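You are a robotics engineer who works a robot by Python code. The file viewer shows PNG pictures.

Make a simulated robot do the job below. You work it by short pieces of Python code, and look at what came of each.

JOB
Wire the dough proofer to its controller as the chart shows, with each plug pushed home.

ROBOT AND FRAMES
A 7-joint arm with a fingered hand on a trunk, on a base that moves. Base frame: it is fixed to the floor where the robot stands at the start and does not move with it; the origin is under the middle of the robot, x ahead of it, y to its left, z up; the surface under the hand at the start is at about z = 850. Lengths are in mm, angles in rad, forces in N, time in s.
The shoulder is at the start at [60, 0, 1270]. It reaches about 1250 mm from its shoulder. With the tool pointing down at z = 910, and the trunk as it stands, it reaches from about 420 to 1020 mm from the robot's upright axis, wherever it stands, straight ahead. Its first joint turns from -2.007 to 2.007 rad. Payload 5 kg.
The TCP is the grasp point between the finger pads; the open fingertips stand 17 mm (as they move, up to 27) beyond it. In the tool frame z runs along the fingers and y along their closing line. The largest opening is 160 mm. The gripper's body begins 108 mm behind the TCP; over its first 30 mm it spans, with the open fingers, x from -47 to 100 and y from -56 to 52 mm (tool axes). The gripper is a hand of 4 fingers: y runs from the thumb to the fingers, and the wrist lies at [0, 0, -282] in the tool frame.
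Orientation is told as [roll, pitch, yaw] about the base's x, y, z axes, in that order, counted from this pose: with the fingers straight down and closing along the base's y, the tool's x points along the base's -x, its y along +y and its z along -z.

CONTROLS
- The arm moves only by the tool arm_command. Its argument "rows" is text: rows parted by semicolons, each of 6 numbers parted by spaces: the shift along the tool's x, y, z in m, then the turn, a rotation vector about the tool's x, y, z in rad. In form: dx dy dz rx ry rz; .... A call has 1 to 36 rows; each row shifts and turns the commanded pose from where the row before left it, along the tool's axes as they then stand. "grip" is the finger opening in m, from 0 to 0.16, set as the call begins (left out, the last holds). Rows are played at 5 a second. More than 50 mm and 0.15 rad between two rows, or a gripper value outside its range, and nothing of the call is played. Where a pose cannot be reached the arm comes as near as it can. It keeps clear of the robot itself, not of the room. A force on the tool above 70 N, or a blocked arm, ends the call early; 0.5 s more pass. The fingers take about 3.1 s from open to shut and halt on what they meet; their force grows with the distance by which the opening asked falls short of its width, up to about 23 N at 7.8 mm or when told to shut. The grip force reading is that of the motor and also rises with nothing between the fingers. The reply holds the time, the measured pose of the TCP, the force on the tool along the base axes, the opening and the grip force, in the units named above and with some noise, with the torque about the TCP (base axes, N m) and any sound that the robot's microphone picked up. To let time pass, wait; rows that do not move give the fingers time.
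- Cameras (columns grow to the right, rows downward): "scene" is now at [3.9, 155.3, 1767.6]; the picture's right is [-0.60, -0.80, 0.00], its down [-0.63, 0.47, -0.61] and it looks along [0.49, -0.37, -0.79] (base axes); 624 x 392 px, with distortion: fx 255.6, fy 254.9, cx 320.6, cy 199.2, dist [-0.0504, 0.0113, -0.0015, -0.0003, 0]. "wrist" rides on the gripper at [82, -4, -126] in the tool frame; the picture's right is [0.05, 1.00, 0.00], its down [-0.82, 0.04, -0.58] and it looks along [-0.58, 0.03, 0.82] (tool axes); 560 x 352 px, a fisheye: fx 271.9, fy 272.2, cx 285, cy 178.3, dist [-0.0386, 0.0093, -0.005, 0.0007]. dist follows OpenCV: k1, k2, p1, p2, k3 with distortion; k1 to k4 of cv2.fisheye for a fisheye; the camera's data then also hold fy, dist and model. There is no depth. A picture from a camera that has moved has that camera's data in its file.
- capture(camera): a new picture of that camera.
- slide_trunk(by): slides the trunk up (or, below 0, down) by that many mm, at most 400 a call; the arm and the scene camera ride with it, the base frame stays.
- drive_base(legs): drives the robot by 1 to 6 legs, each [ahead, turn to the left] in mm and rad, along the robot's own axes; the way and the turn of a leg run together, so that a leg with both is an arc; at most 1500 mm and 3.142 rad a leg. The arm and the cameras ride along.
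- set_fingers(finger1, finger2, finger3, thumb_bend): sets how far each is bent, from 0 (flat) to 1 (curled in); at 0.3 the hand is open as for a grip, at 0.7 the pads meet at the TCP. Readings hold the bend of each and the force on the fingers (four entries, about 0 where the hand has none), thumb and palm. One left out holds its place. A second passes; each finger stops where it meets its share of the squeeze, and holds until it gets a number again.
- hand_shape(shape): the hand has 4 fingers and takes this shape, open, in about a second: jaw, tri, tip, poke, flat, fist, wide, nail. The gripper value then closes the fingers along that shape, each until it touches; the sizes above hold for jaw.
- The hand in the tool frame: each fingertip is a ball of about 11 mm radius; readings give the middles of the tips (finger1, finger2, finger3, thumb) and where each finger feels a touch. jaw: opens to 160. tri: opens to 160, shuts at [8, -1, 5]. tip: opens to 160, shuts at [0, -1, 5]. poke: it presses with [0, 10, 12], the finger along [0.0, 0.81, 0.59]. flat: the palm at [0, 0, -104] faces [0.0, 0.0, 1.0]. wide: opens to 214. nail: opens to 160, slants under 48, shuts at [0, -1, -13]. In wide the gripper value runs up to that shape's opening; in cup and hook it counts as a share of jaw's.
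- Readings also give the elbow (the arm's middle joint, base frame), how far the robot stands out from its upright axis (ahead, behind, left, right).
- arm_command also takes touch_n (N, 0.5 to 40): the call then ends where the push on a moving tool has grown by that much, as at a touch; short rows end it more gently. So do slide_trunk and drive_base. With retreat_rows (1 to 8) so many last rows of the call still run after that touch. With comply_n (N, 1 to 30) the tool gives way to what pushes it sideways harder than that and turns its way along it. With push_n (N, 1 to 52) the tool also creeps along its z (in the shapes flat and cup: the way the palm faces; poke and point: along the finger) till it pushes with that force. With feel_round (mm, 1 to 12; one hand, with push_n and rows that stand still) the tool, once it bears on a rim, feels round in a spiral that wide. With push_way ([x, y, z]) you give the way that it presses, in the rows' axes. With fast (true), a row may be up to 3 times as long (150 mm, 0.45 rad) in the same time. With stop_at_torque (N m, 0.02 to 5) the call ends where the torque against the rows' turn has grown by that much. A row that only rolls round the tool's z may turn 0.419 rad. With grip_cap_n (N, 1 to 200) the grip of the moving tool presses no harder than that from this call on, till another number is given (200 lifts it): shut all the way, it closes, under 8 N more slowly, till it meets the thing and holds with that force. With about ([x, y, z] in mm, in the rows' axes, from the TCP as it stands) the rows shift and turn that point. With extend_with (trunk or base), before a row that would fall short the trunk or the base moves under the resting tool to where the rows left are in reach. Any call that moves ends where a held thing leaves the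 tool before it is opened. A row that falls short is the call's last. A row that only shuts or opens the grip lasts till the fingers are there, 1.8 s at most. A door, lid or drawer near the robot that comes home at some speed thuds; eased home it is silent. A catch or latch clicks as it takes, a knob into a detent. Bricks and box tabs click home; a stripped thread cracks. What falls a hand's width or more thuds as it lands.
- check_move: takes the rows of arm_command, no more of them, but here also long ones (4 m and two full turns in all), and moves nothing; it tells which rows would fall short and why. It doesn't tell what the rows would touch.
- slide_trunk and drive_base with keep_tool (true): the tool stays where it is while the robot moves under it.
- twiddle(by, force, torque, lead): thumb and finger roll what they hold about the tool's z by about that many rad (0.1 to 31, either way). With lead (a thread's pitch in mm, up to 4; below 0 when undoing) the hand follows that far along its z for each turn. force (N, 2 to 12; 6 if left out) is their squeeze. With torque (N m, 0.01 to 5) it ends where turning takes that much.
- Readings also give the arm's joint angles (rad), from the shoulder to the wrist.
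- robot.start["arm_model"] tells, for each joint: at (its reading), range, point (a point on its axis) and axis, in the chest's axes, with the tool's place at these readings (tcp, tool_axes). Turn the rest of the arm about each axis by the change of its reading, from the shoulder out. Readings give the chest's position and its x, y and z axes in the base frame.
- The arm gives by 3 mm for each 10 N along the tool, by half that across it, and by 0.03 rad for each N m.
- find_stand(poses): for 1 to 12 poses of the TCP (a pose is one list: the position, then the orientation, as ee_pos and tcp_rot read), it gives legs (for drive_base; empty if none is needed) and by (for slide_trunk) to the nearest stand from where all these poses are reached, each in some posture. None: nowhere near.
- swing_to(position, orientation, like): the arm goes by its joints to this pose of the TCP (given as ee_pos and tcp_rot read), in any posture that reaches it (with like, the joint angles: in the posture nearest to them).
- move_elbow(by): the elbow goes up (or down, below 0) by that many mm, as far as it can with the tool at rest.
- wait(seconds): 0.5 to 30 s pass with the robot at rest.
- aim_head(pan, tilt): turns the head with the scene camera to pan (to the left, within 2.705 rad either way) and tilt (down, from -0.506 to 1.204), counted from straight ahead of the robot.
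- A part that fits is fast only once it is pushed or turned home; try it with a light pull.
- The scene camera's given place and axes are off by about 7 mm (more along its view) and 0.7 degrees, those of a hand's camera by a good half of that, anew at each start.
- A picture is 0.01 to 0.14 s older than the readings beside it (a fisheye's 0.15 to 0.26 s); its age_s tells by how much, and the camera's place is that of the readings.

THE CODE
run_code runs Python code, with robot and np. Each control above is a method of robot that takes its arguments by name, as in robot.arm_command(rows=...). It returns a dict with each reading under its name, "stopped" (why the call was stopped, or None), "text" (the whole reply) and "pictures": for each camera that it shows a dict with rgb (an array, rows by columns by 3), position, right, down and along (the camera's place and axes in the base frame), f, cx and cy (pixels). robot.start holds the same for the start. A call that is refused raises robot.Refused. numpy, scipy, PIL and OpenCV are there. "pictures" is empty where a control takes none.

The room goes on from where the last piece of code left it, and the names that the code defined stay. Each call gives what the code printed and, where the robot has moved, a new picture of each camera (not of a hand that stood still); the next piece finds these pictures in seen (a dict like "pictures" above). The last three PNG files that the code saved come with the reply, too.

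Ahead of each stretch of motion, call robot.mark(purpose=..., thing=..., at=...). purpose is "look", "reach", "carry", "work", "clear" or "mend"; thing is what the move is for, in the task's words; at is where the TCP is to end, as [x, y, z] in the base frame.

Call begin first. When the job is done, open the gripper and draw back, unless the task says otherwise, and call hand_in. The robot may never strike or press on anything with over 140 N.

Request:
begin()

```text
The code runs in /workdir/runs/start0.
time: 0.0
ee_pos: [578.1, -207.3, 1154.2]
tcp_rot: [0.002, 0.0, 0.001]
ft_force: [-0.4, -0.1, 0.1]
ft_torque: [0.03, -0.05, -0.04]
finger_gap: 160.0
finger_force: 0.1
shape: jaw
bend: [0.3, 0.3, 0.3, 0.3]
finger forces: [0.1, 0.1, 0.1, 0.0, 0.0, 0.1]
fingertips: [[30.1, 89.8, 6.2], [-0.1, 89.4, 7.1], [-29.8, 90.5, 7.0], [-0.2, -92.1, 3.4]]
joint angles: [0.663, 0.342, 0.333, 2.026, -0.155, 0.798, -1.812]
elbow: [227.7, -119.3, 1727.1]
trunk travel left (down, up): [-625.0, 365.0]
robot x, y, heading: [-2.7, 0.6, -0.002]
stands out: [641.0, 310.0, 350.0, 350.0]
chest position: [0.4, -0.3, 1269.1]
chest axes: [[1.0, 0.0, -0.0001], [0.0, 1.0, 0.0], [0.0001, 0.0, 1.0]]
head pan, tilt: [-0.644, 0.913]
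at 0 s; pictures: scene, wrist
```

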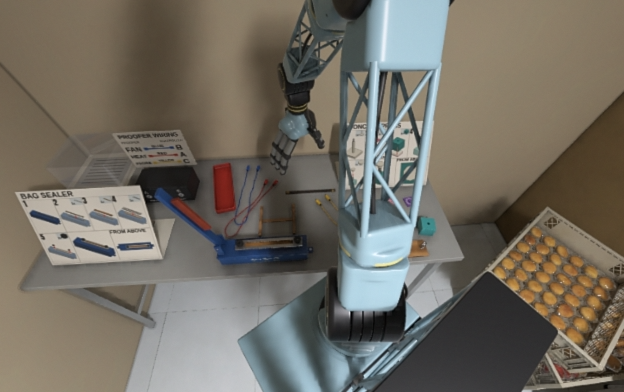

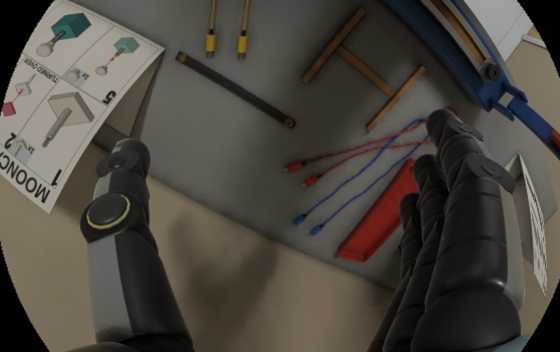

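```python
import numpy as np, cv2
from PIL import Image
print(robot.start.keys())
for k,v in robot.start['pictures'].items():
    print(k,{a:b for a,b in v.items() if a!='rgb'})
print(robot.start['arm_model'])
def save(img,name,crop=None,s=3):
    if crop: img=img[crop[1]:crop[3],crop[0]:crop[2]]
    Image.fromarray(cv2.resize(img,None,fx=s,fy=s,interpolation=cv2.INTER_CUBIC)).save(name)
P=robot.start['pictures']
save(P['scene']['rgb'],'a.png',(0,100,312,300),5)
save(P['wrist']['rgb'],'b.png',None,3)
save(P['scene']['rgb'],'c.png',(200,100,512,300),5)
```

```text
dict_keys(['stopped', 'text', 'time', 'ee_pos', 'tcp_rot', 'ft_force', 'ft_torque', 'finger_gap', 'finger_force', 'shape', 'bend', 'finger forces', 'fingertips', 'joint angles', 'elbow', 'trunk travel left (down, up)', 'robot x, y, heading', 'stands out', 'chest position', 'chest axes', 'head pan, tilt', 'pictures', 'arm_model'])
scene {'position': array([   3.9,  155.3, 1767.6]), 'right': array([-0.6002, -0.7999,  0.    ]), 'down': array([-0.6328,  0.4748, -0.6116]), 'along': array([ 0.4892, -0.3671, -0.7912]), 'f': 255.6, 'cx': 320.6, 'cy': 199.2, 'fy': 254.9, 'dist': array([-0.0504,  0.0113, -0.0015, -0.0003,  0.    ]), 'model': 'radial', 'age_s': 0.088}
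wrist {'position': array([ 497.7, -210.6, 1279.7]), 'right': array([-0.0521,  0.9987,  0.0014]), 'down': array([0.8149, 0.0417, 0.5781]), 'along': array([ 0.5772,  0.0312, -0.816 ]), 'f': 271.9, 'cx': 285.0, 'cy': 178.3, 'fy': 272.2, 'dist': array([-0.0386,  0.0093, -0.005 ,  0.0007]), 'model': 'fisheye', 'age_s': 0.196}
{'at': [0.66375, 0.34174, 0.33336, 2.02563, -0.15464, 0.79762, -1.81078], 'range': [[-1.95477, 1.95477], [-0.31416, 2.70526], [-2.56563, 2.56563], [0.03491, 2.56563], [-2.86234, 2.86234], [-2.00713, 2.00713], [-3.00197, 3.00197]], 'point': [[59.9, 0.0, -99.9], [59.9, 0.0, 0.1], [99.5, -30.9, 141.2], [230.7, -115.6, 456.7], [360.6, -154.3, 384.3], [578.4, -207.7, 165.5], [578.4, -207.7, 95.5]], 'axis': [[0.0001, 0.0, -1.0], [0.6161, 0.7877, 0.0], [0.264, -0.2065, 0.9422], [0.3393, 0.9343, 0.1097], [0.6951, -0.1705, -0.6984], [0.2377, 0.9713, -0.0005], [-0.0001, -0.0005, -1.0]], 'slides': [False, False, False, False, False, False, False], 'tcp': [578.4, -207.8, -116.3], 'tool_axes': [[-1.0, 0.0, 0.0001], [0.0, 1.0, -0.0005], [-0.0001, -0.0005, -1.0]]}
at 0 s; pictures: a.png, b.png, c.png
```

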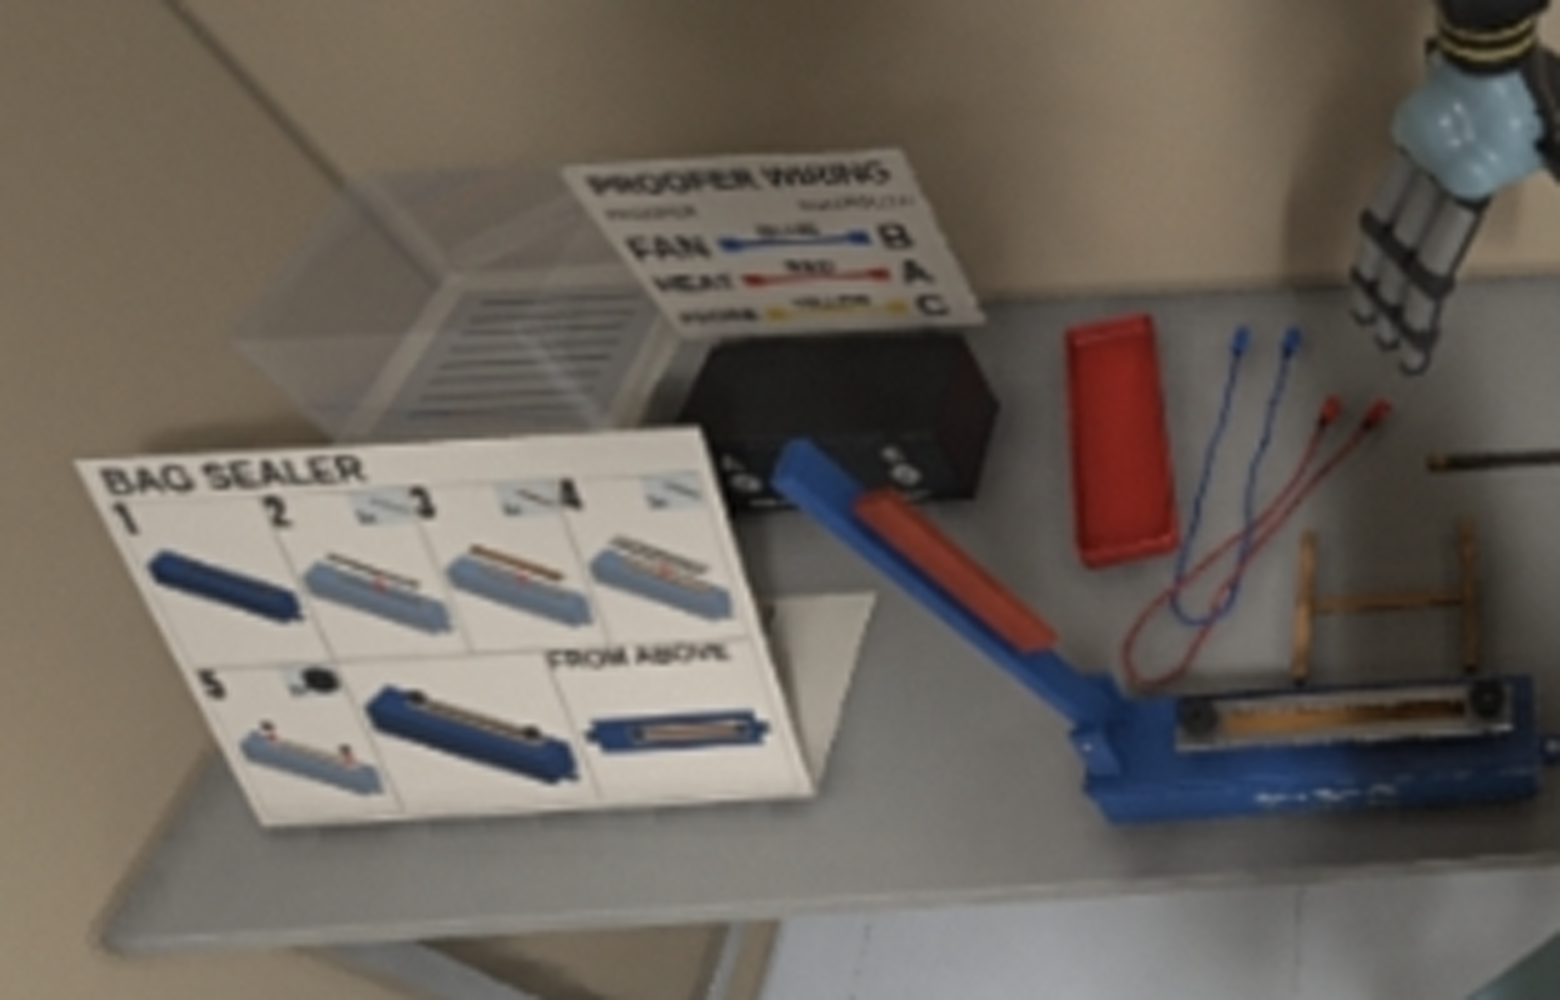

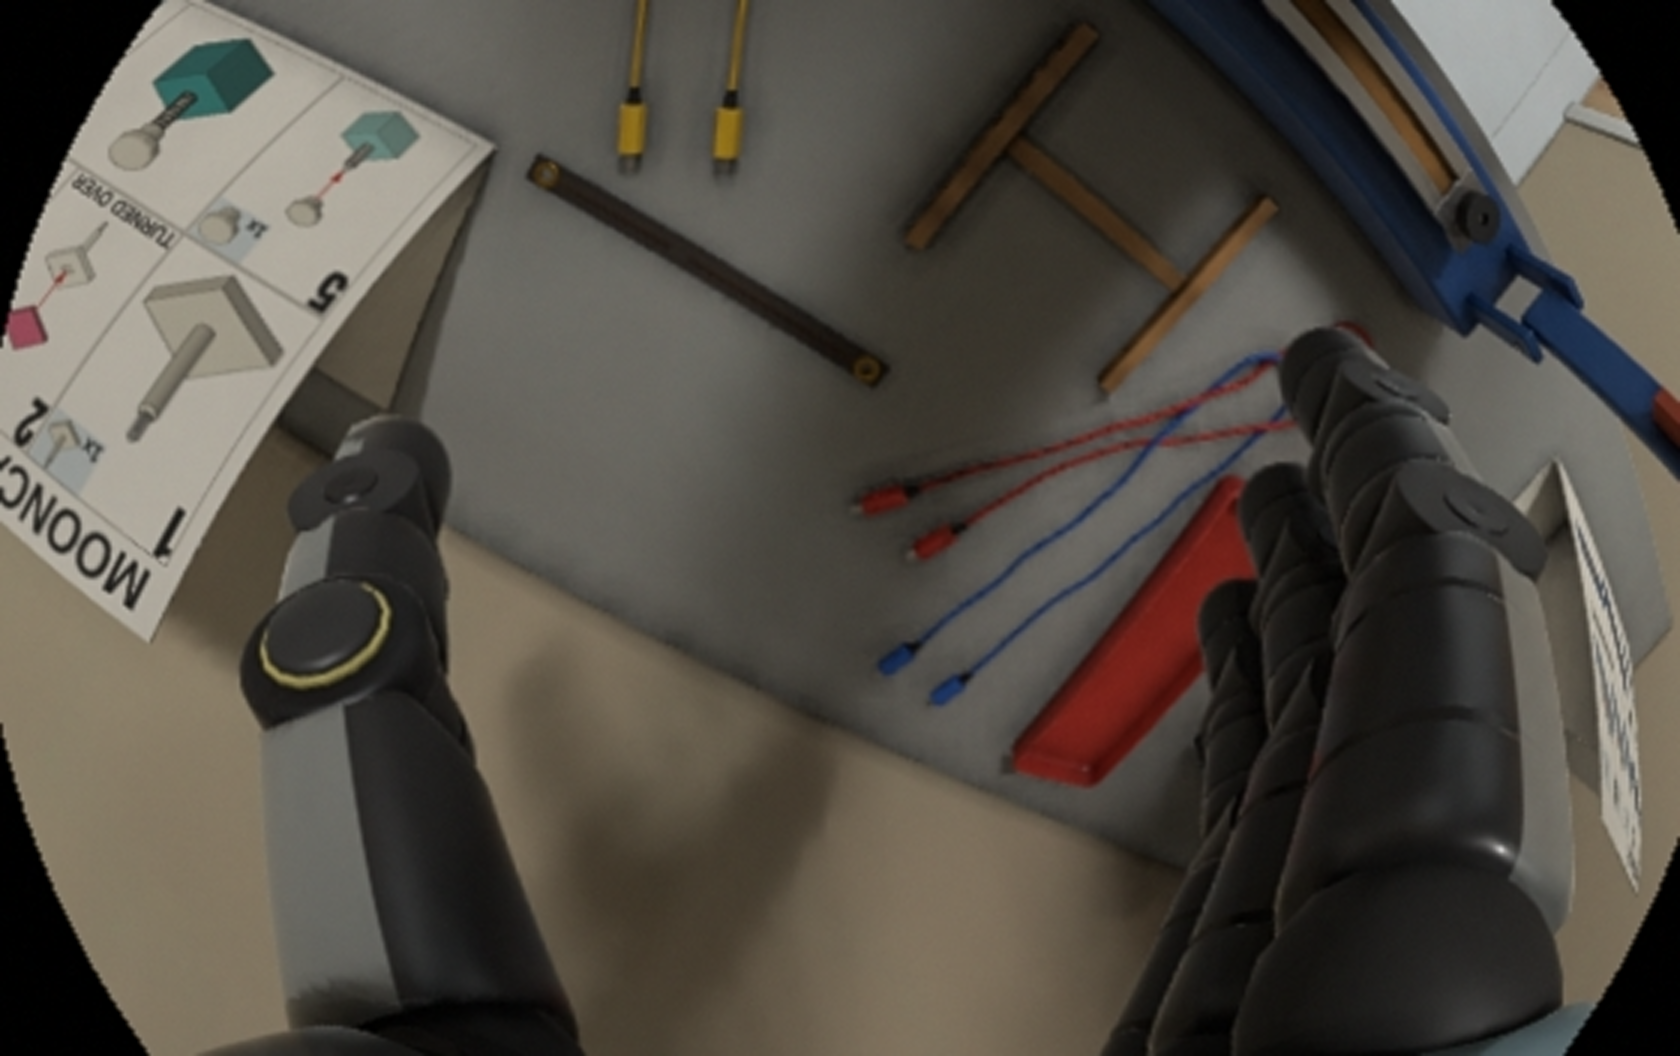

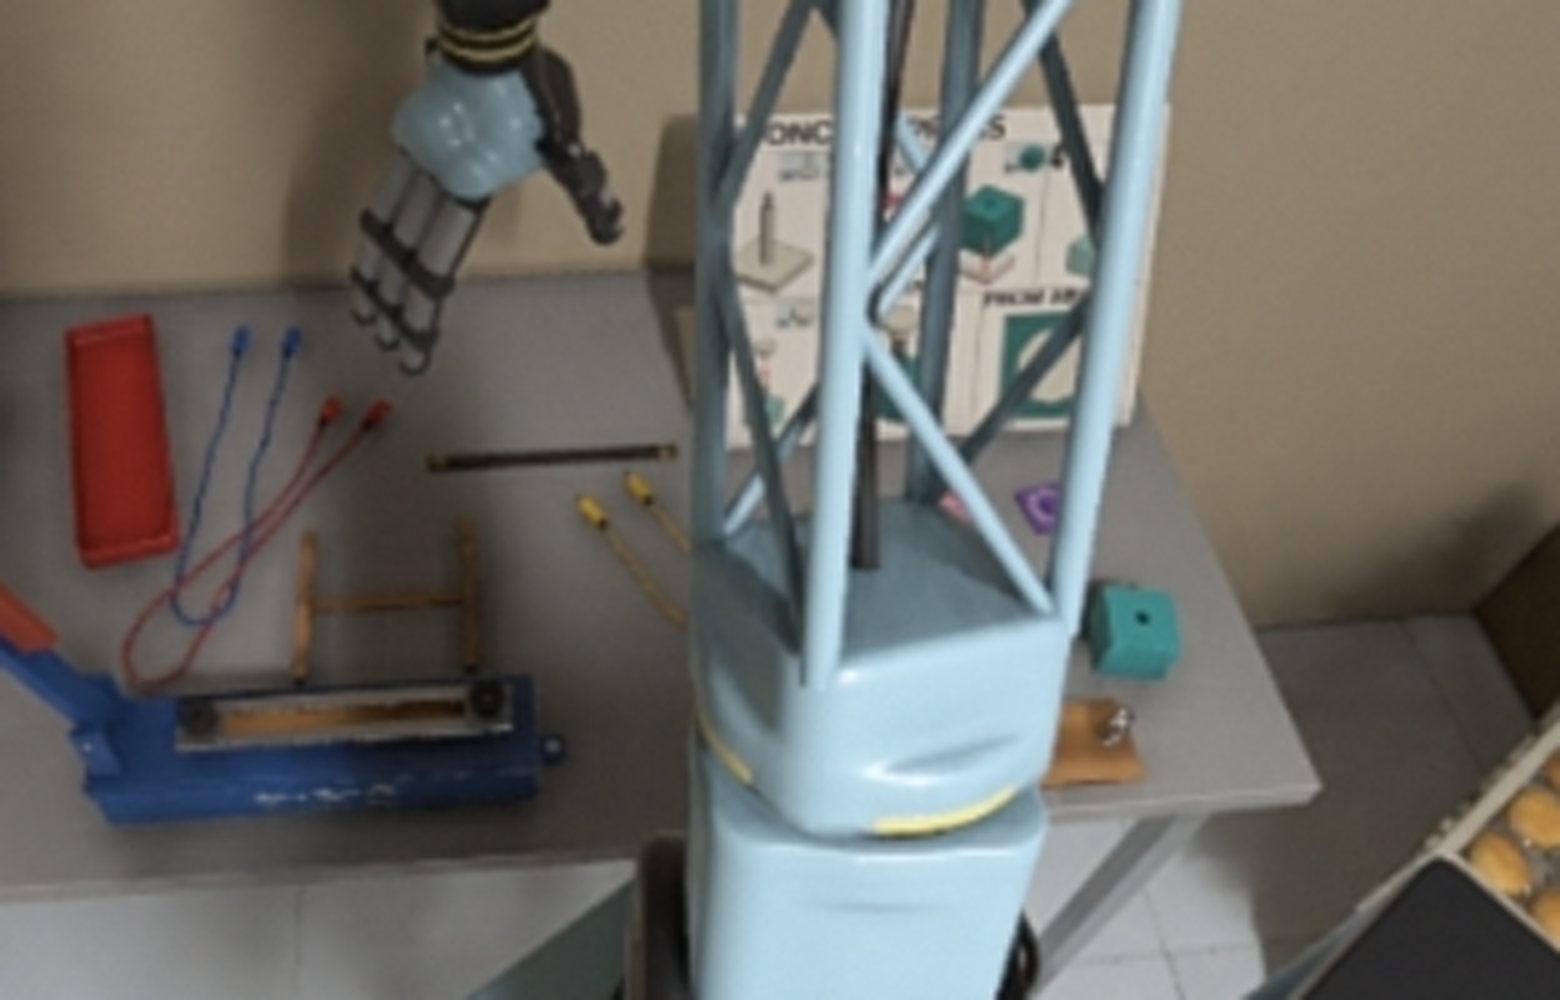

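```python
from scipy.spatial.transform import Rotation as Rot
def Kof(p): return np.array([[p['f'],0,p['cx']],[0,p['fy'],p['cy']],[0,0,1.]])
def Rcam(p):
    R=np.array([p['right'],p['down'],p['along']],float).T
    u,s,vt=np.linalg.svd(R); return u@vt
def ray(p,uv):
    uv=np.array(uv,float).reshape(-1,1,2)
    if p['model']=='fisheye': n=cv2.fisheye.undistortPoints(uv,Kof(p),np.array(p['dist']))
    else: n=cv2.undistortPointsIter(uv,Kof(p),np.array(p['dist']),None,None,(3,100,1e-9))
    n=n.reshape(-1,2); d=np.c_[n,np.ones(len(n))]@Rcam(p).T
    d/=np.linalg.norm(d,axis=1)[:,None]
    return d[0] if len(d)==1 else d
def onz(p,uv,z):
    d=ray(p,uv); o=np.array(p['position'])
    if d.ndim==1: return o+d*(z-o[2])/d[2]
    return o+d*((z-o[2])/d[:,2])[:,None]
def proj(p,X):
    X=np.array(X,float).reshape(-1,3); c=(X-p['position'])@Rcam(p)
    if p['model']=='fisheye':
        r=np.hypot(c[:,0],c[:,1]); th=np.arctan2(r,c[:,2]); k=p['dist']
        td=th*(1+k[0]*th**2+k[1]*th**4+k[2]*th**6+k[3]*th**8)
        uv=np.c_[p['f']*td*c[:,0]/np.maximum(r,1e-9)+p['cx'],p['fy']*td*c[:,1]/np.maximum(r,1e-9)+p['cy']]
    else:
        uv=cv2.projectPoints(c.reshape(-1,1,3),np.zeros(3),np.zeros(3),Kof(p),np.array(p['dist']))[0].reshape(-1,2)
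    return uv[0] if len(uv)==1 else uv
def tri(obs):
    A=np.zeros((3,3));b=np.zeros(3)
    for p,uv in obs:
        d=ray(p,uv);M=np.eye(3)-np.outer(d,d);A+=M;b+=M@p['position']
    X=np.linalg.solve(A,b)
    return X,[np.round(proj(p,X)-uv,2) for p,uv in obs]
def grab(cam,n=6):
    ims=[]
    for i in range(n):
        r=robot.capture(camera=cam); p=r['pictures'][cam]; ims.append(p)
    q=dict(p); q['rgb']=np.mean([i['rgb'].astype(float) for i in ims],0).round().astype(np.uint8)
    for k in ['position','right','down','along']: q[k]=np.mean([i[k] for i in ims],0)
    return q
np.set_printoptions(precision=1,suppress=True)
S0=grab('scene');W0=grab('wrist')
def c5(u,v,ox,oy,s=5): return ((u+.5)/s-.5+ox,(v+.5)/s-.5+oy)
for n,uv in dict(tblFL=c5(100,940,0,100),tblFR=c5(1318,785,200,100),tblBack1=c5(1000,300,0,100),tblBack2=c5(640,272,200,100),ctrlFR=c5(975,497,0,100),cardFL=c5(262,826,0,100),cardFR=c5(812,795,0,100),cardBR=c5(876,593,0,100),
   sealFL=c5(1110,822,0,100),sealFR=c5(535,797,200,100),trayFL=c5(1088,568,0,100),trayBR=c5(1150,320,0,100)).items():
    print(n,onz(S0,uv,850))
for n,a,b in [('blue1',(240,340),(946,690)),('blue2',(291,340),(896,660)),('red1',(330,410),(934,541)),('red2',(377,412),(884,500)),('y1',(591,511),(728,133)),('y2',(638,488),(631,129))]:
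    print(n,tri([(S0,c5(*a,200,100)),(W0,c5(*b,0,0,3))]))
# top-down map
def topmap(p,z=850,x0=100,x1=1400,y0=-900,y1=700,s=1.0):
    xs=np.arange(x1,x0,-1/s);ys=np.arange(y1,y0,-1/s)
    Y,X=np.meshgrid(ys,xs);G=np.c_[X.ravel(),Y.ravel(),np.full(X.size,z)]
    uv=proj(p,G).astype(np.float32)
    return cv2.remap(p['rgb'],uv[:,0].reshape(X.shape),uv[:,1].reshape(X.shape),cv2.INTER_CUBIC)
Image.fromarray(topmap(S0,s=0.8)).save('a.png')
save(S0['rgb'],'b.png',(90,120,220,220),10)
```

```text
tblFL [908.  879.5 850. ]
tblFR [   6.3 -546.4  850. ]
tblBack1 [1159.6   78.   850. ]
tblBack2 [ 790.3 -480.9  850. ]
ctrlFR [919.  191.9 850. ]
cardFL [941.4 771.6 850. ]
cardFR [707.3 403.2 850. ]
cardBR [867.7 300.5 850. ]
sealFL [546.9 221.4 850. ]
sealFR [370. -52. 850.]
trayFL [780.9 139.2 850. ]
trayBR [1035.7  -36.1  850. ]
blue1 (array([ 992.4, -108.3,  806.5]), [array([0.4, 0.7]), array([-0.1,  1.6])])
blue2 (array([ 963. , -152.8,  802.8]), [array([0.5, 0.8]), array([0.1, 1.9])])
red1 (array([ 837. , -134.9,  814.8]), [array([1.1, 1.1]), array([0.9, 3.4])])
red2 (array([ 804.7, -171.8,  815.8]), [array([1.4, 1.1]), array([1.5, 4. ])])
y1 (array([ 556.5, -260.7,  856.4]), [array([ 3. , -0.4]), array([7.6, 4.3])])
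y2 (array([ 550.6, -309.1,  862.6]), [array([ 3. , -0.9]), array([8.3, 3. ])])
at 0 s; pictures: a.png, b.png
```

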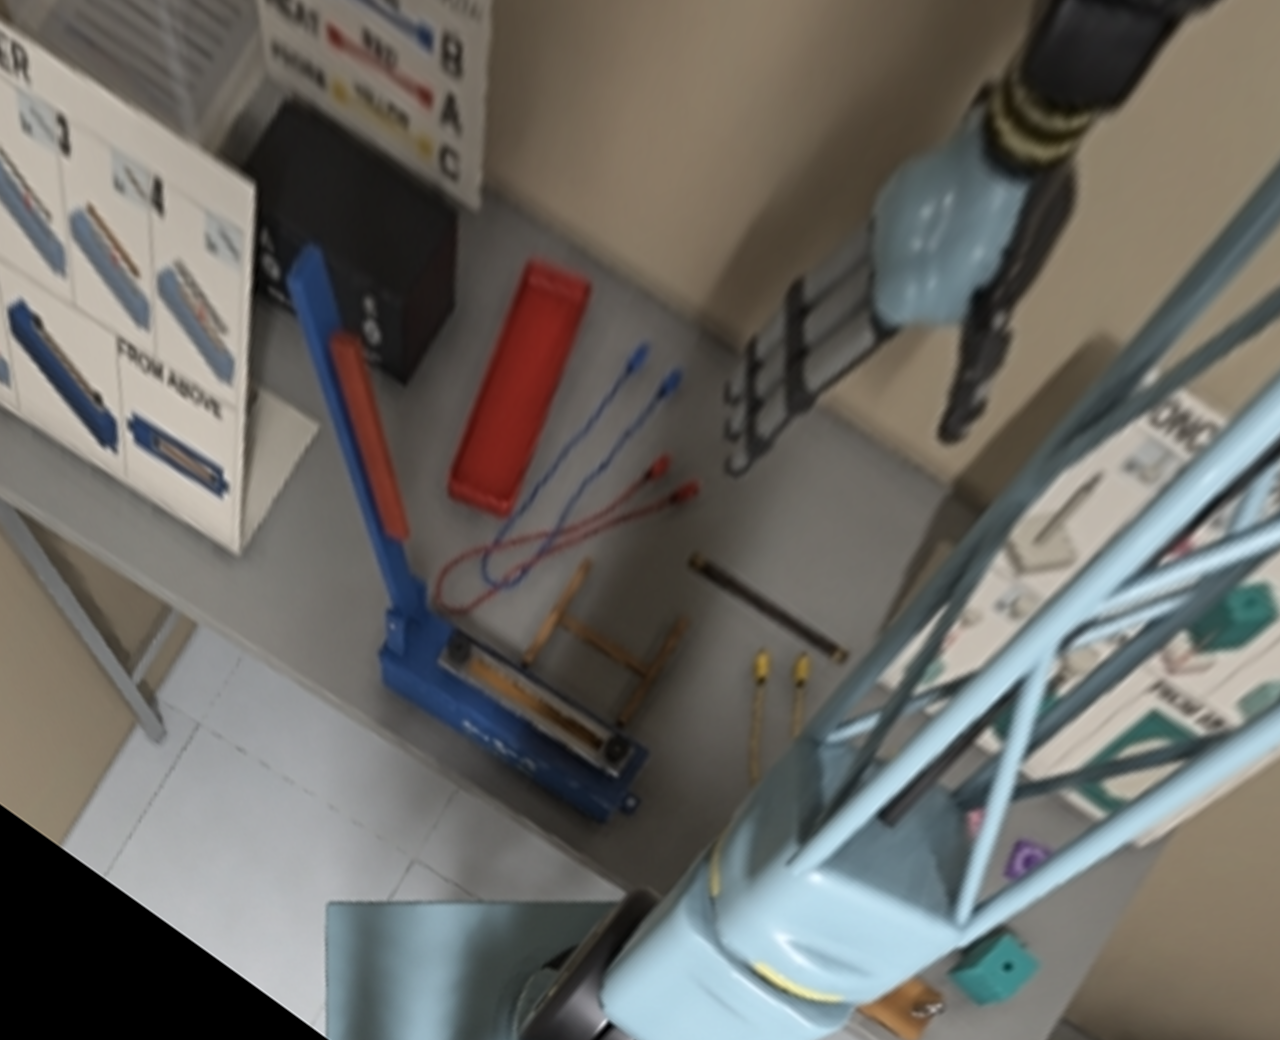

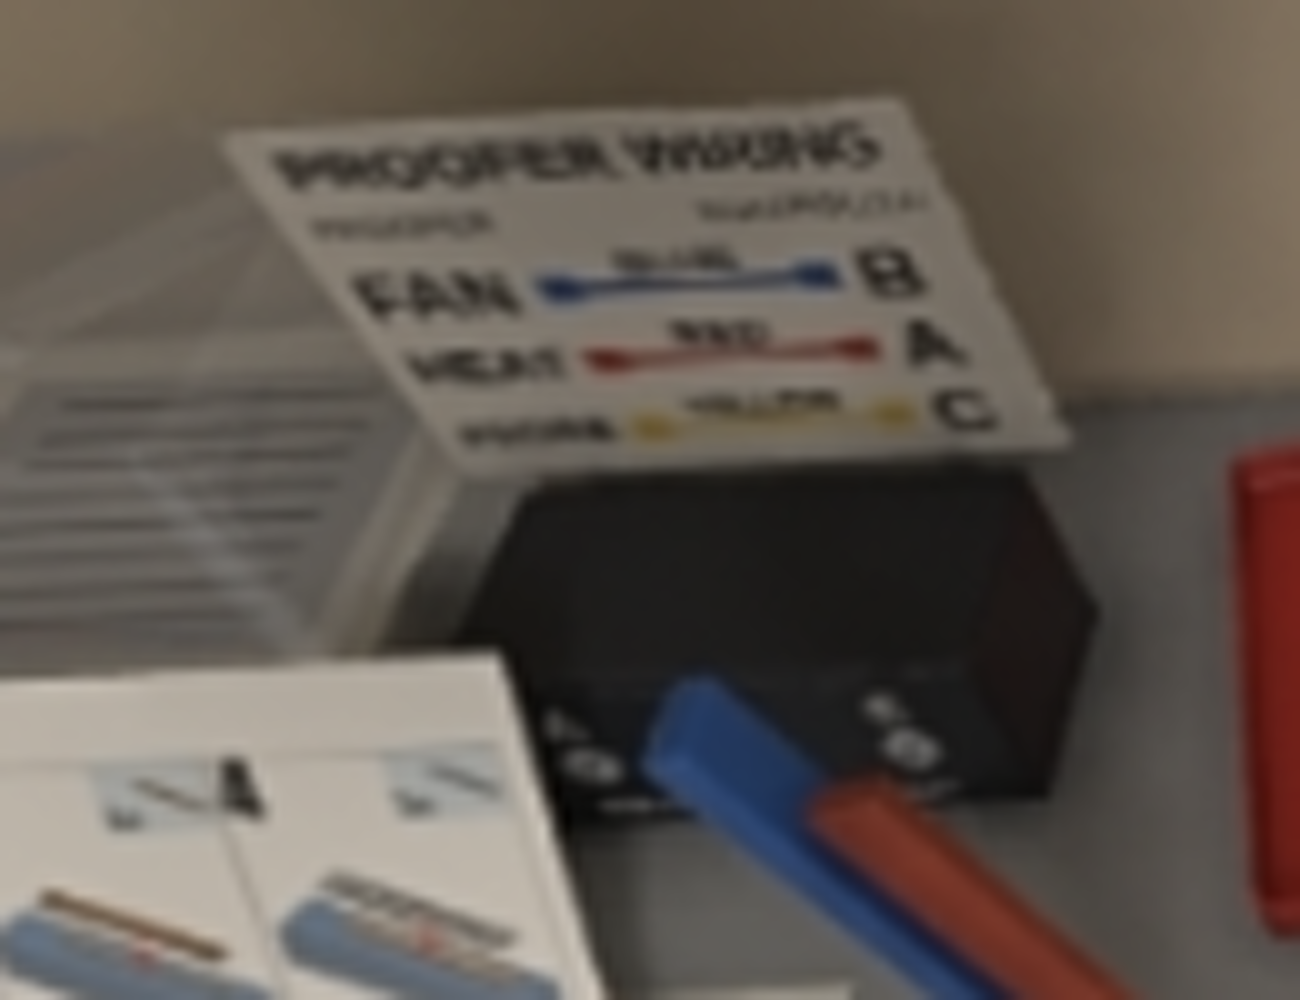

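```python
a=onz(S0,c5(100,940,0,100),850);b=onz(S0,c5(1318,785,200,100),850)
U=(a-b);U/=np.linalg.norm(U);V=np.array([U[1],-U[0],0]);Z=np.array([0,0,1.])
print(U*1000,V*1000,np.arctan2(V[1],V[0])*1000)
TM=np.array([U,V,Z])
def T(X): return np.array(X)@TM.T
def B(t): return np.array(t,float)@TM
def onpl(p,uv,n,c):
    d=ray(p,uv);o=np.array(p['position']);return o+d*(c-o@n)/(d@n)
s=lambda u,v:c5(u,v,0,100)
for n,uv in dict(tblFL=s(100,940),ctrlFR=s(975,497),ctrlBR=s(1000,405),cardFL=s(262,826),cardFR=s(812,795),cardBR=s(876,593),sealFL=s(1110,822),sealFR=c5(535,797,200,100),back=s(1000,300),trayFL=s(1088,568),trayFR=s(1178,550),trayBR=s(1150,320)).items(): print(n,T(onz(S0,uv,850)))
cu=T(onz(S0,s(812,795),850))[0]
print('card top R',T(onpl(S0,s(700,428),U,cu)))
cl=T(onz(S0,s(262,826),850))[0]
print('card top L',T(onpl(S0,s(77,460),U,cl)))
s10=lambda u,v:c5(u,v,90,120,10)
c=T(onz(S0,s10(1048,797),850));print(c)
for n,uv in dict(topFR=s10(968,655),sockC=s10(912,748),sockA=s10(593,765)).items(): print(n,T(onpl(S0,uv,V,c[1])))
print('topBR',T(onpl(S0,s10(1022,468),U,c[0])))
for v in (380,400,420,440): print('lever tip',T(onpl(S0,s(795,445),V,v)),'hinge',T(onpl(S0,s(1095,720),V,v)))
print('cam',T(S0['position']),'tcp',T(robot.start['ee_pos']))
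for n,uv in dict(blue1=(240,340),blue2=(291,340),red1=(330,410),red2=(377,412),y1=(591,511),y2=(638,488)).items(): print(n,T(onz(S0,c5(*uv,200,100),856)))
for n,uv in dict(blue1=(946,690),blue2=(896,660),red1=(934,541),red2=(884,500),y1=(728,133),y2=(631,129)).items(): print(n,T(onz(W0,c5(*uv,0,0,3),856)))
# overlay fingertips
def Rtool(rpy): return Rot.from_euler('xyz',rpy).as_matrix()@np.diag([-1.,1,-1])
R=Rtool(robot.start['tcp_rot']);tips=np.array(robot.start['fingertips'])@R.T+robot.start['ee_pos']
def show(p,name,crop=None,s=4,pts=None,gain=1.0,gamma=1.0):
    if crop is None: crop=(0,0,p['rgb'].shape[1],p['rgb'].shape[0])
    img=p['rgb'][crop[1]:crop[3],crop[0]:crop[2]].astype(np.float32)
    img=np.clip(255*(np.clip(img*gain,0,255)/255)**gamma,0,255).astype(np.uint8)
    img=cv2.resize(img,None,fx=s,fy=s,interpolation=cv2.INTER_CUBIC)
    if pts is not None:
        for q in np.array(proj(p,pts)).reshape(-1,2):
            x=(q[0]-crop[0]+.5)*s-.5;y=(q[1]-crop[1]+.5)*s-.5
            if abs(x)<1e4 and abs(y)<1e4: cv2.drawMarker(img,(int(round(x)),int(round(y))),(0,255,0),cv2.MARKER_CROSS,10,1)
    Image.fromarray(img).save(name)
show(S0,'a.png',(250,100,350,190),10,tips,gamma=0.7)
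show(W0,'b.png',None,3,tips,gamma=0.7)
show(S0,'c.png',(0,200,624,392),2.5,gamma=0.7)
```

```text
[534.5 845.2   0. ] [ 845.2 -534.5    0. ] -563.8631611170737
tblFL [1228.6  297.4  850. ]
ctrlFR [653.4 674.1 850. ]
ctrlBR [654. 788. 850.]
cardFL [1155.3  383.3  850. ]
cardFR [718.8 382.4 850. ]
cardBR [717.8 572.8 850. ]
sealFL [479.4 343.9 850. ]
sealFR [153.8 340.5 850. ]
back [685.7 938.4 850. ]
trayFL [535.  585.6 850. ]
trayFR [457.8 599.2 850. ]
trayBR [523.  894.7 850. ]
card top R [ 718.8  541.8 1105.8]
card top L [1155.3  542.2 1111.2]
[654.2 672.7 850. ]
topFR [650.1 672.7 949.3]
sockC [699.4 672.7 890.4]
sockA [841.7 672.7 892.2]
topBR [654.2 788.5 947.1]
lever tip [ 525.6  380.  1260.5] hinge [466.  380.  945.8]
lever tip [ 542.6  400.  1238.4] hinge [480.5 400.  910.1]
lever tip [ 559.7  420.  1216.4] hinge [495.  420.  874.3]
lever tip [ 576.8  440.  1194.3] hinge [509.4 440.  838.6]
cam [ 133.3  -79.7 1767.6] tcp [ 133.8  599.4 1154.2]
blue1 [425.6 851.7 856. ]
blue2 [374.3 847.4 856. ]
red1 [330.3 749.7 856. ]
red2 [285.3 743.5 856. ]
y1 [ 90.8 609.1 856. ]
y2 [ 46.4 631.8 856. ]
blue1 [398.8 854.5 856. ]
blue2 [348.7 850.6 856. ]
red1 [305.1 752.3 856. ]
red2 [260.3 745.7 856. ]
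y1 [ 63.2 610.2 856. ]
y2 [ 17.8 634.6 856. ]
at 0 s; pictures: a.png, b.png, c.png
```

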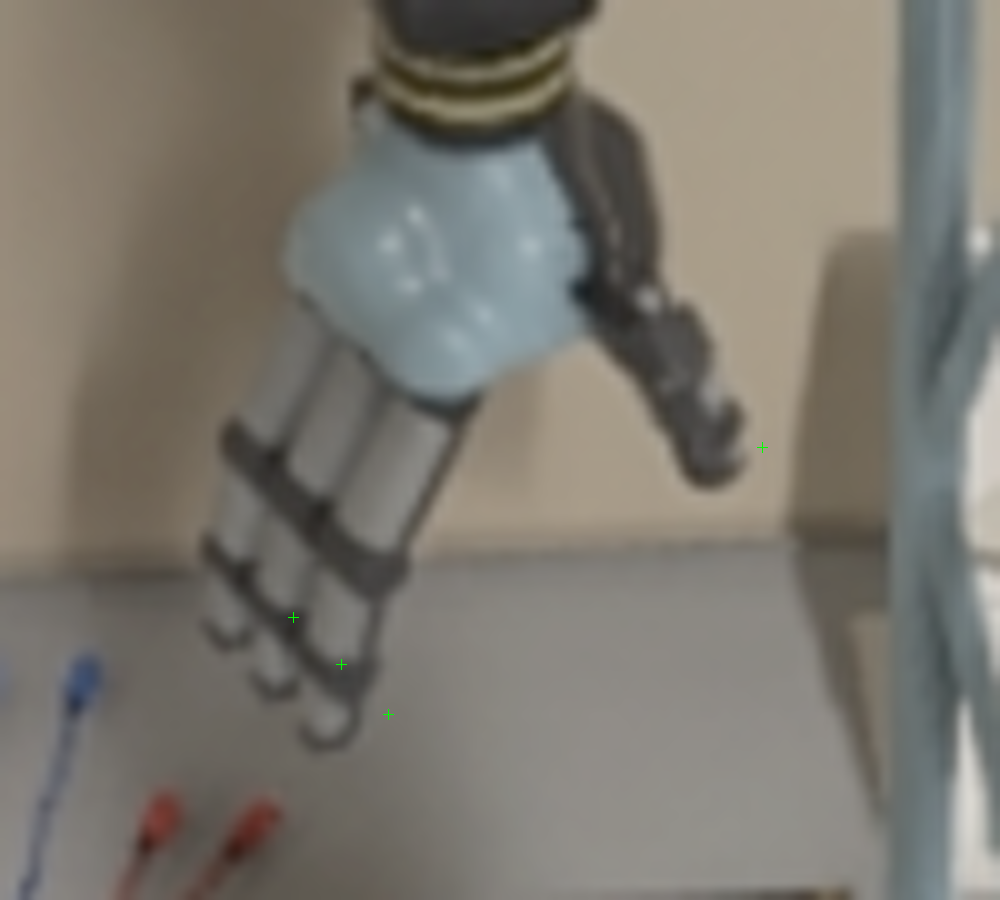

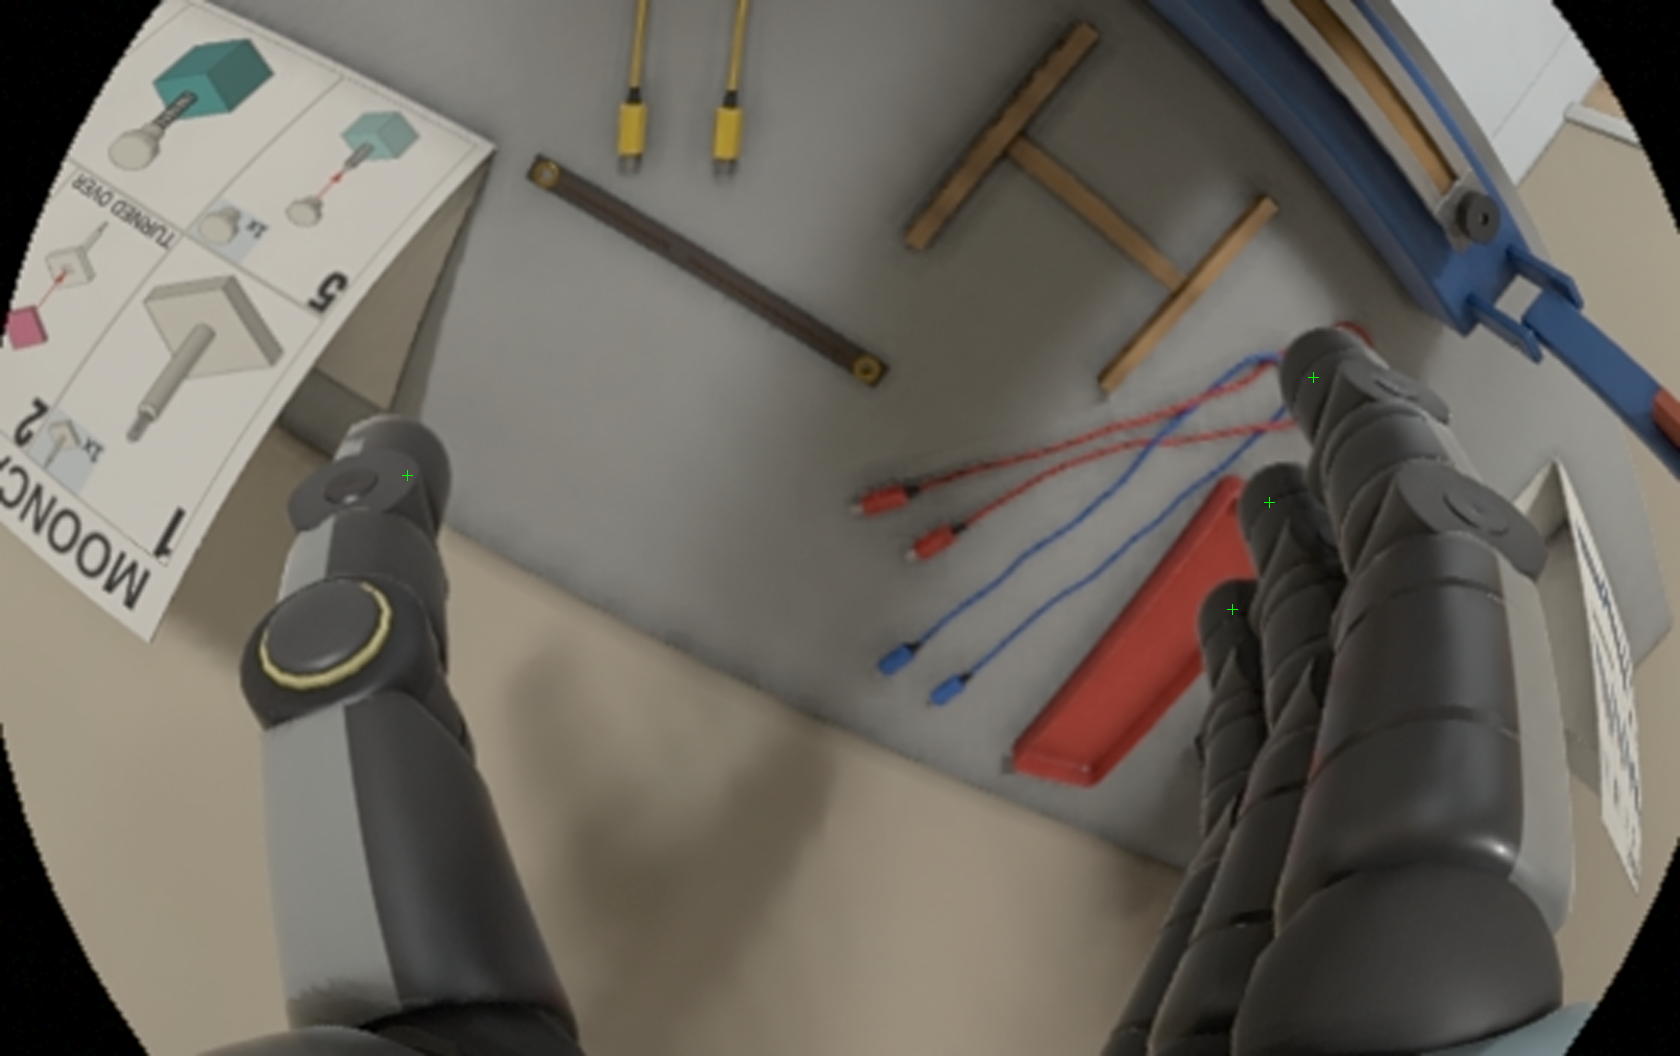

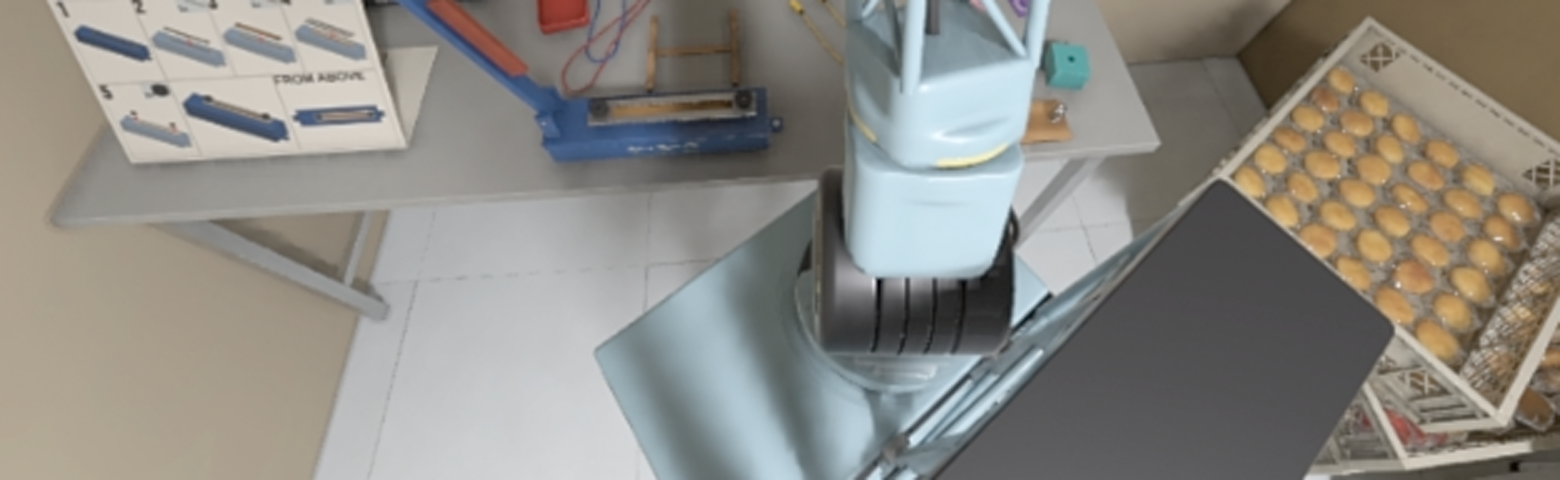

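```python
for n,uv in dict(wall1=(150,318),wall2=(126,392),legL=(152,322),botL=(200,392)).items(): print(n,T(onz(S0,uv,0)))
for z in (600,800,1000): print('crate',z,T(onz(S0,(486,272),z)),T(onz(S0,(547,208),z)))
print('legR top',T(onz(S0,(432,264),800)))
robot.mark(purpose='look',thing='floor beside the table, before driving to the proofer',at=[578,-207,1154])
r=robot.aim_head(pan=1.0,tilt=1.0)
print(r['text'])
S1=grab('scene',3);show(S1,'a.png',None,2.5,gamma=0.8)
```

```text
wall1 [1220.6  383.2    0. ]
wall2 [1236.9  -16.9    0. ]
legL [1199.6  357.2    0. ]
botL [812.7 -40.5   0. ]
crate 600 [-698.8  311.4  600. ] [-1246.6   647.9   600. ]
crate 800 [-556.2  244.4  800. ] [-1010.2   523.3   800. ]
crate 1000 [-413.7  177.4 1000. ] [-773.9  398.6 1000. ]
legR top [-348.9  298.4  800. ]
time: 2.1
ee_pos: [578.1, -207.3, 1154.2]
tcp_rot: [0.002, 0.0, 0.001]
ft_force: [0.6, 0.6, 0.2]
ft_torque: [-0.02, -0.01, -0.01]
finger_gap: 160.0
finger_force: 0.0
shape: jaw
bend: [0.3, 0.3, 0.3, 0.3]
finger forces: [0.1, 0.0, 0.0, 0.0, 0.0, 0.1]
fingertips: [[30.1, 89.8, 6.2], [-0.1, 89.4, 7.1], [-29.8, 90.5, 7.0], [-0.2, -92.1, 3.4]]
joint angles: [0.663, 0.342, 0.333, 2.026, -0.155, 0.798, -1.812]
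elbow: [227.7, -119.3, 1727.1]
trunk travel left (down, up): [-625.0, 365.0]
robot x, y, heading: [-2.7, 0.6, -0.002]
stands out: [641.0, 310.0, 477.0, 350.0]
chest position: [0.4, -0.3, 1269.1]
chest axes: [[1.0, 0.0, -0.0001], [0.0, 1.0, 0.0], [0.0001, 0.0, 1.0]]
head pan, tilt: [1.0, 0.998]
at 2 s; pictures: scene, wrist, a.png
```

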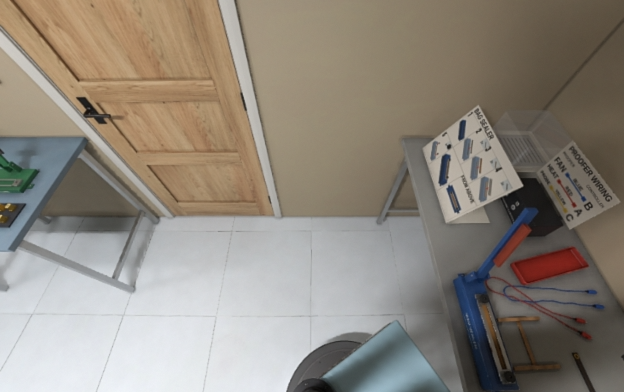

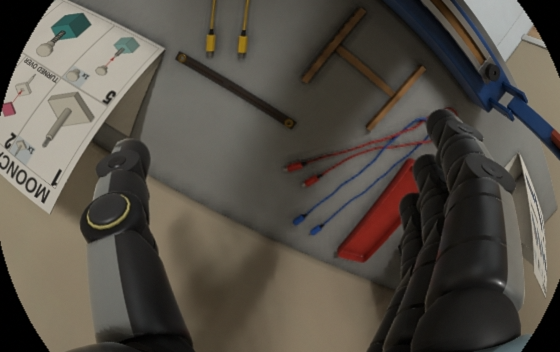

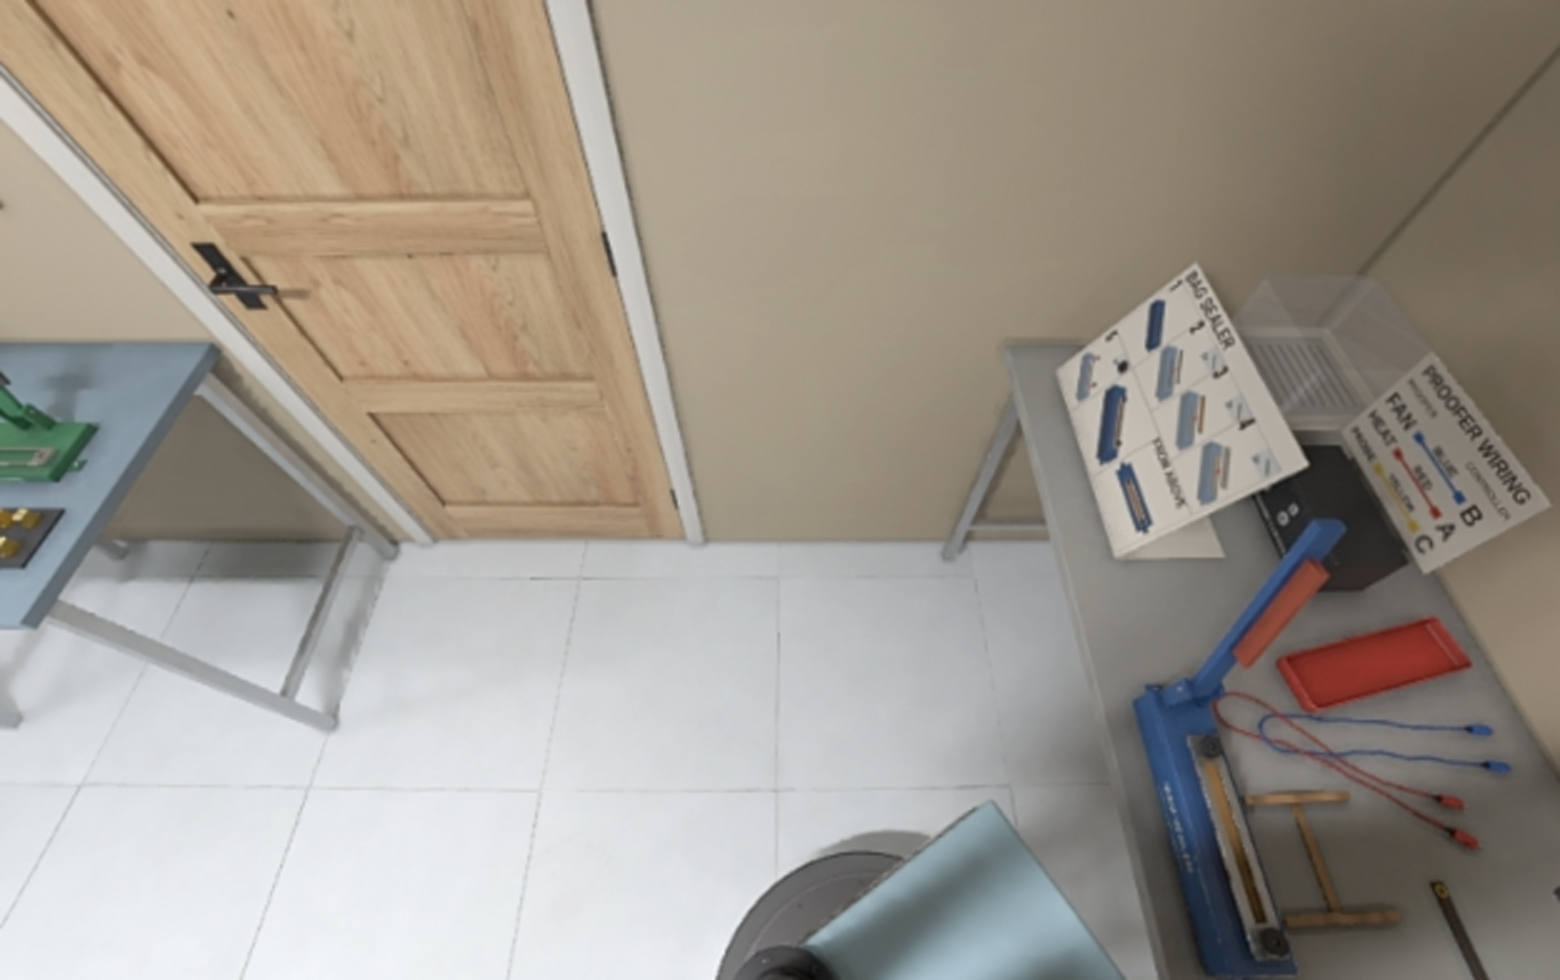

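```python
print(S1['position'],T(S1['position']))
s25=lambda u,v:c5(u,v,0,0,2.5)
for n,a,b in [('lever',s(795,447),s25(1328,526)),('cardTR',s(700,428),s25(1307,465)),('cardFR',s(812,795),s25(1118,556)),('cardBR',s(876,593),s25(1224,557)),('chartTR',s(902,150),s25(1548,505)),('chartBR',s(985,322),s25(1425,573)),('chartTL',s(563,167),s25(1433,353)),('blue1',c5(240,340,200,100),s25(1478,730)),('red2',c5(377,412,200,100),s25(1465,838))]:
    X,e=tri([(S0,a),(S1,b)]);print(n,T(X),e)
for n,uv in dict(wall=s25(800,541),base=s25(870,852),base2=s25(720,975),leg2=s25(333,728)).items(): print(n,T(onz(S1,uv,0)))
print('shelf',[T(onz(S1,s25(990,800),z)) for z in (900,1000,1100)],[T(onz(S0,(238,341),z)) for z in (900,1000,1100)])
print(tri([(S0,(238,341)),(S1,s25(990,800))]))
show(S1,'a.png',(440,90,624,300),7,gamma=0.7)
```

```text
[ -19.8  265.6 1760.9] [ 213.9 -158.7 1760.9]
lever [ 515.7  362.3 1255. ] [array([2.8, 5.9]), array([ 6.8, -4.2])]
cardTR [ 658.4  472.  1157. ] [array([2.3, 4.8]), array([ 5.2, -3.5])]
cardFR [645.  317.6 947.8] [array([2. , 3.9]), array([ 3.5, -2.6])]
cardBR [640.1 478.9 951.6] [array([1.9, 4.5]), array([ 4.8, -2.9])]
chartTR [ 578.8  707.6 1186.2] [array([1.7, 4.7]), array([ 7.4, -3.5])]
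chartBR [ 564.5  674.3 1042.6] [array([1.6, 4.2]), array([ 5.8, -2.9])]
chartTL [ 804.9  683.7 1204.3] [array([2.2, 5.4]), array([ 6.5, -4. ])]
blue1 [377.4 699.5 979.1] [array([1.4, 4.3]), array([ 7. , -2.6])]
red2 [260.3 624.3 964.5] [array([1.5, 3.7]), array([ 6.1, -2.4])]
wall [1188.8 -158.8    0. ]
base [314.8   7.8   0. ]
base2 [  65.9 -345.2    0. ]
leg2 [  608.6 -1435.7     0. ]
shelf [array([318.9,  75.6, 900. ]), array([ 306.7,   48.4, 1000. ]), array([ 294.5,   21.2, 1100. ])] [array([374.1,  62.9, 900. ]), array([ 346.3,   46.5, 1000. ]), array([ 318.6,   30. , 1100. ])]
(array([ 163.2,  241.1, 1176.7]), [array([2.6, 4.3]), array([ 3.6, -3. ])])
at 2 s; pictures: a.png
```

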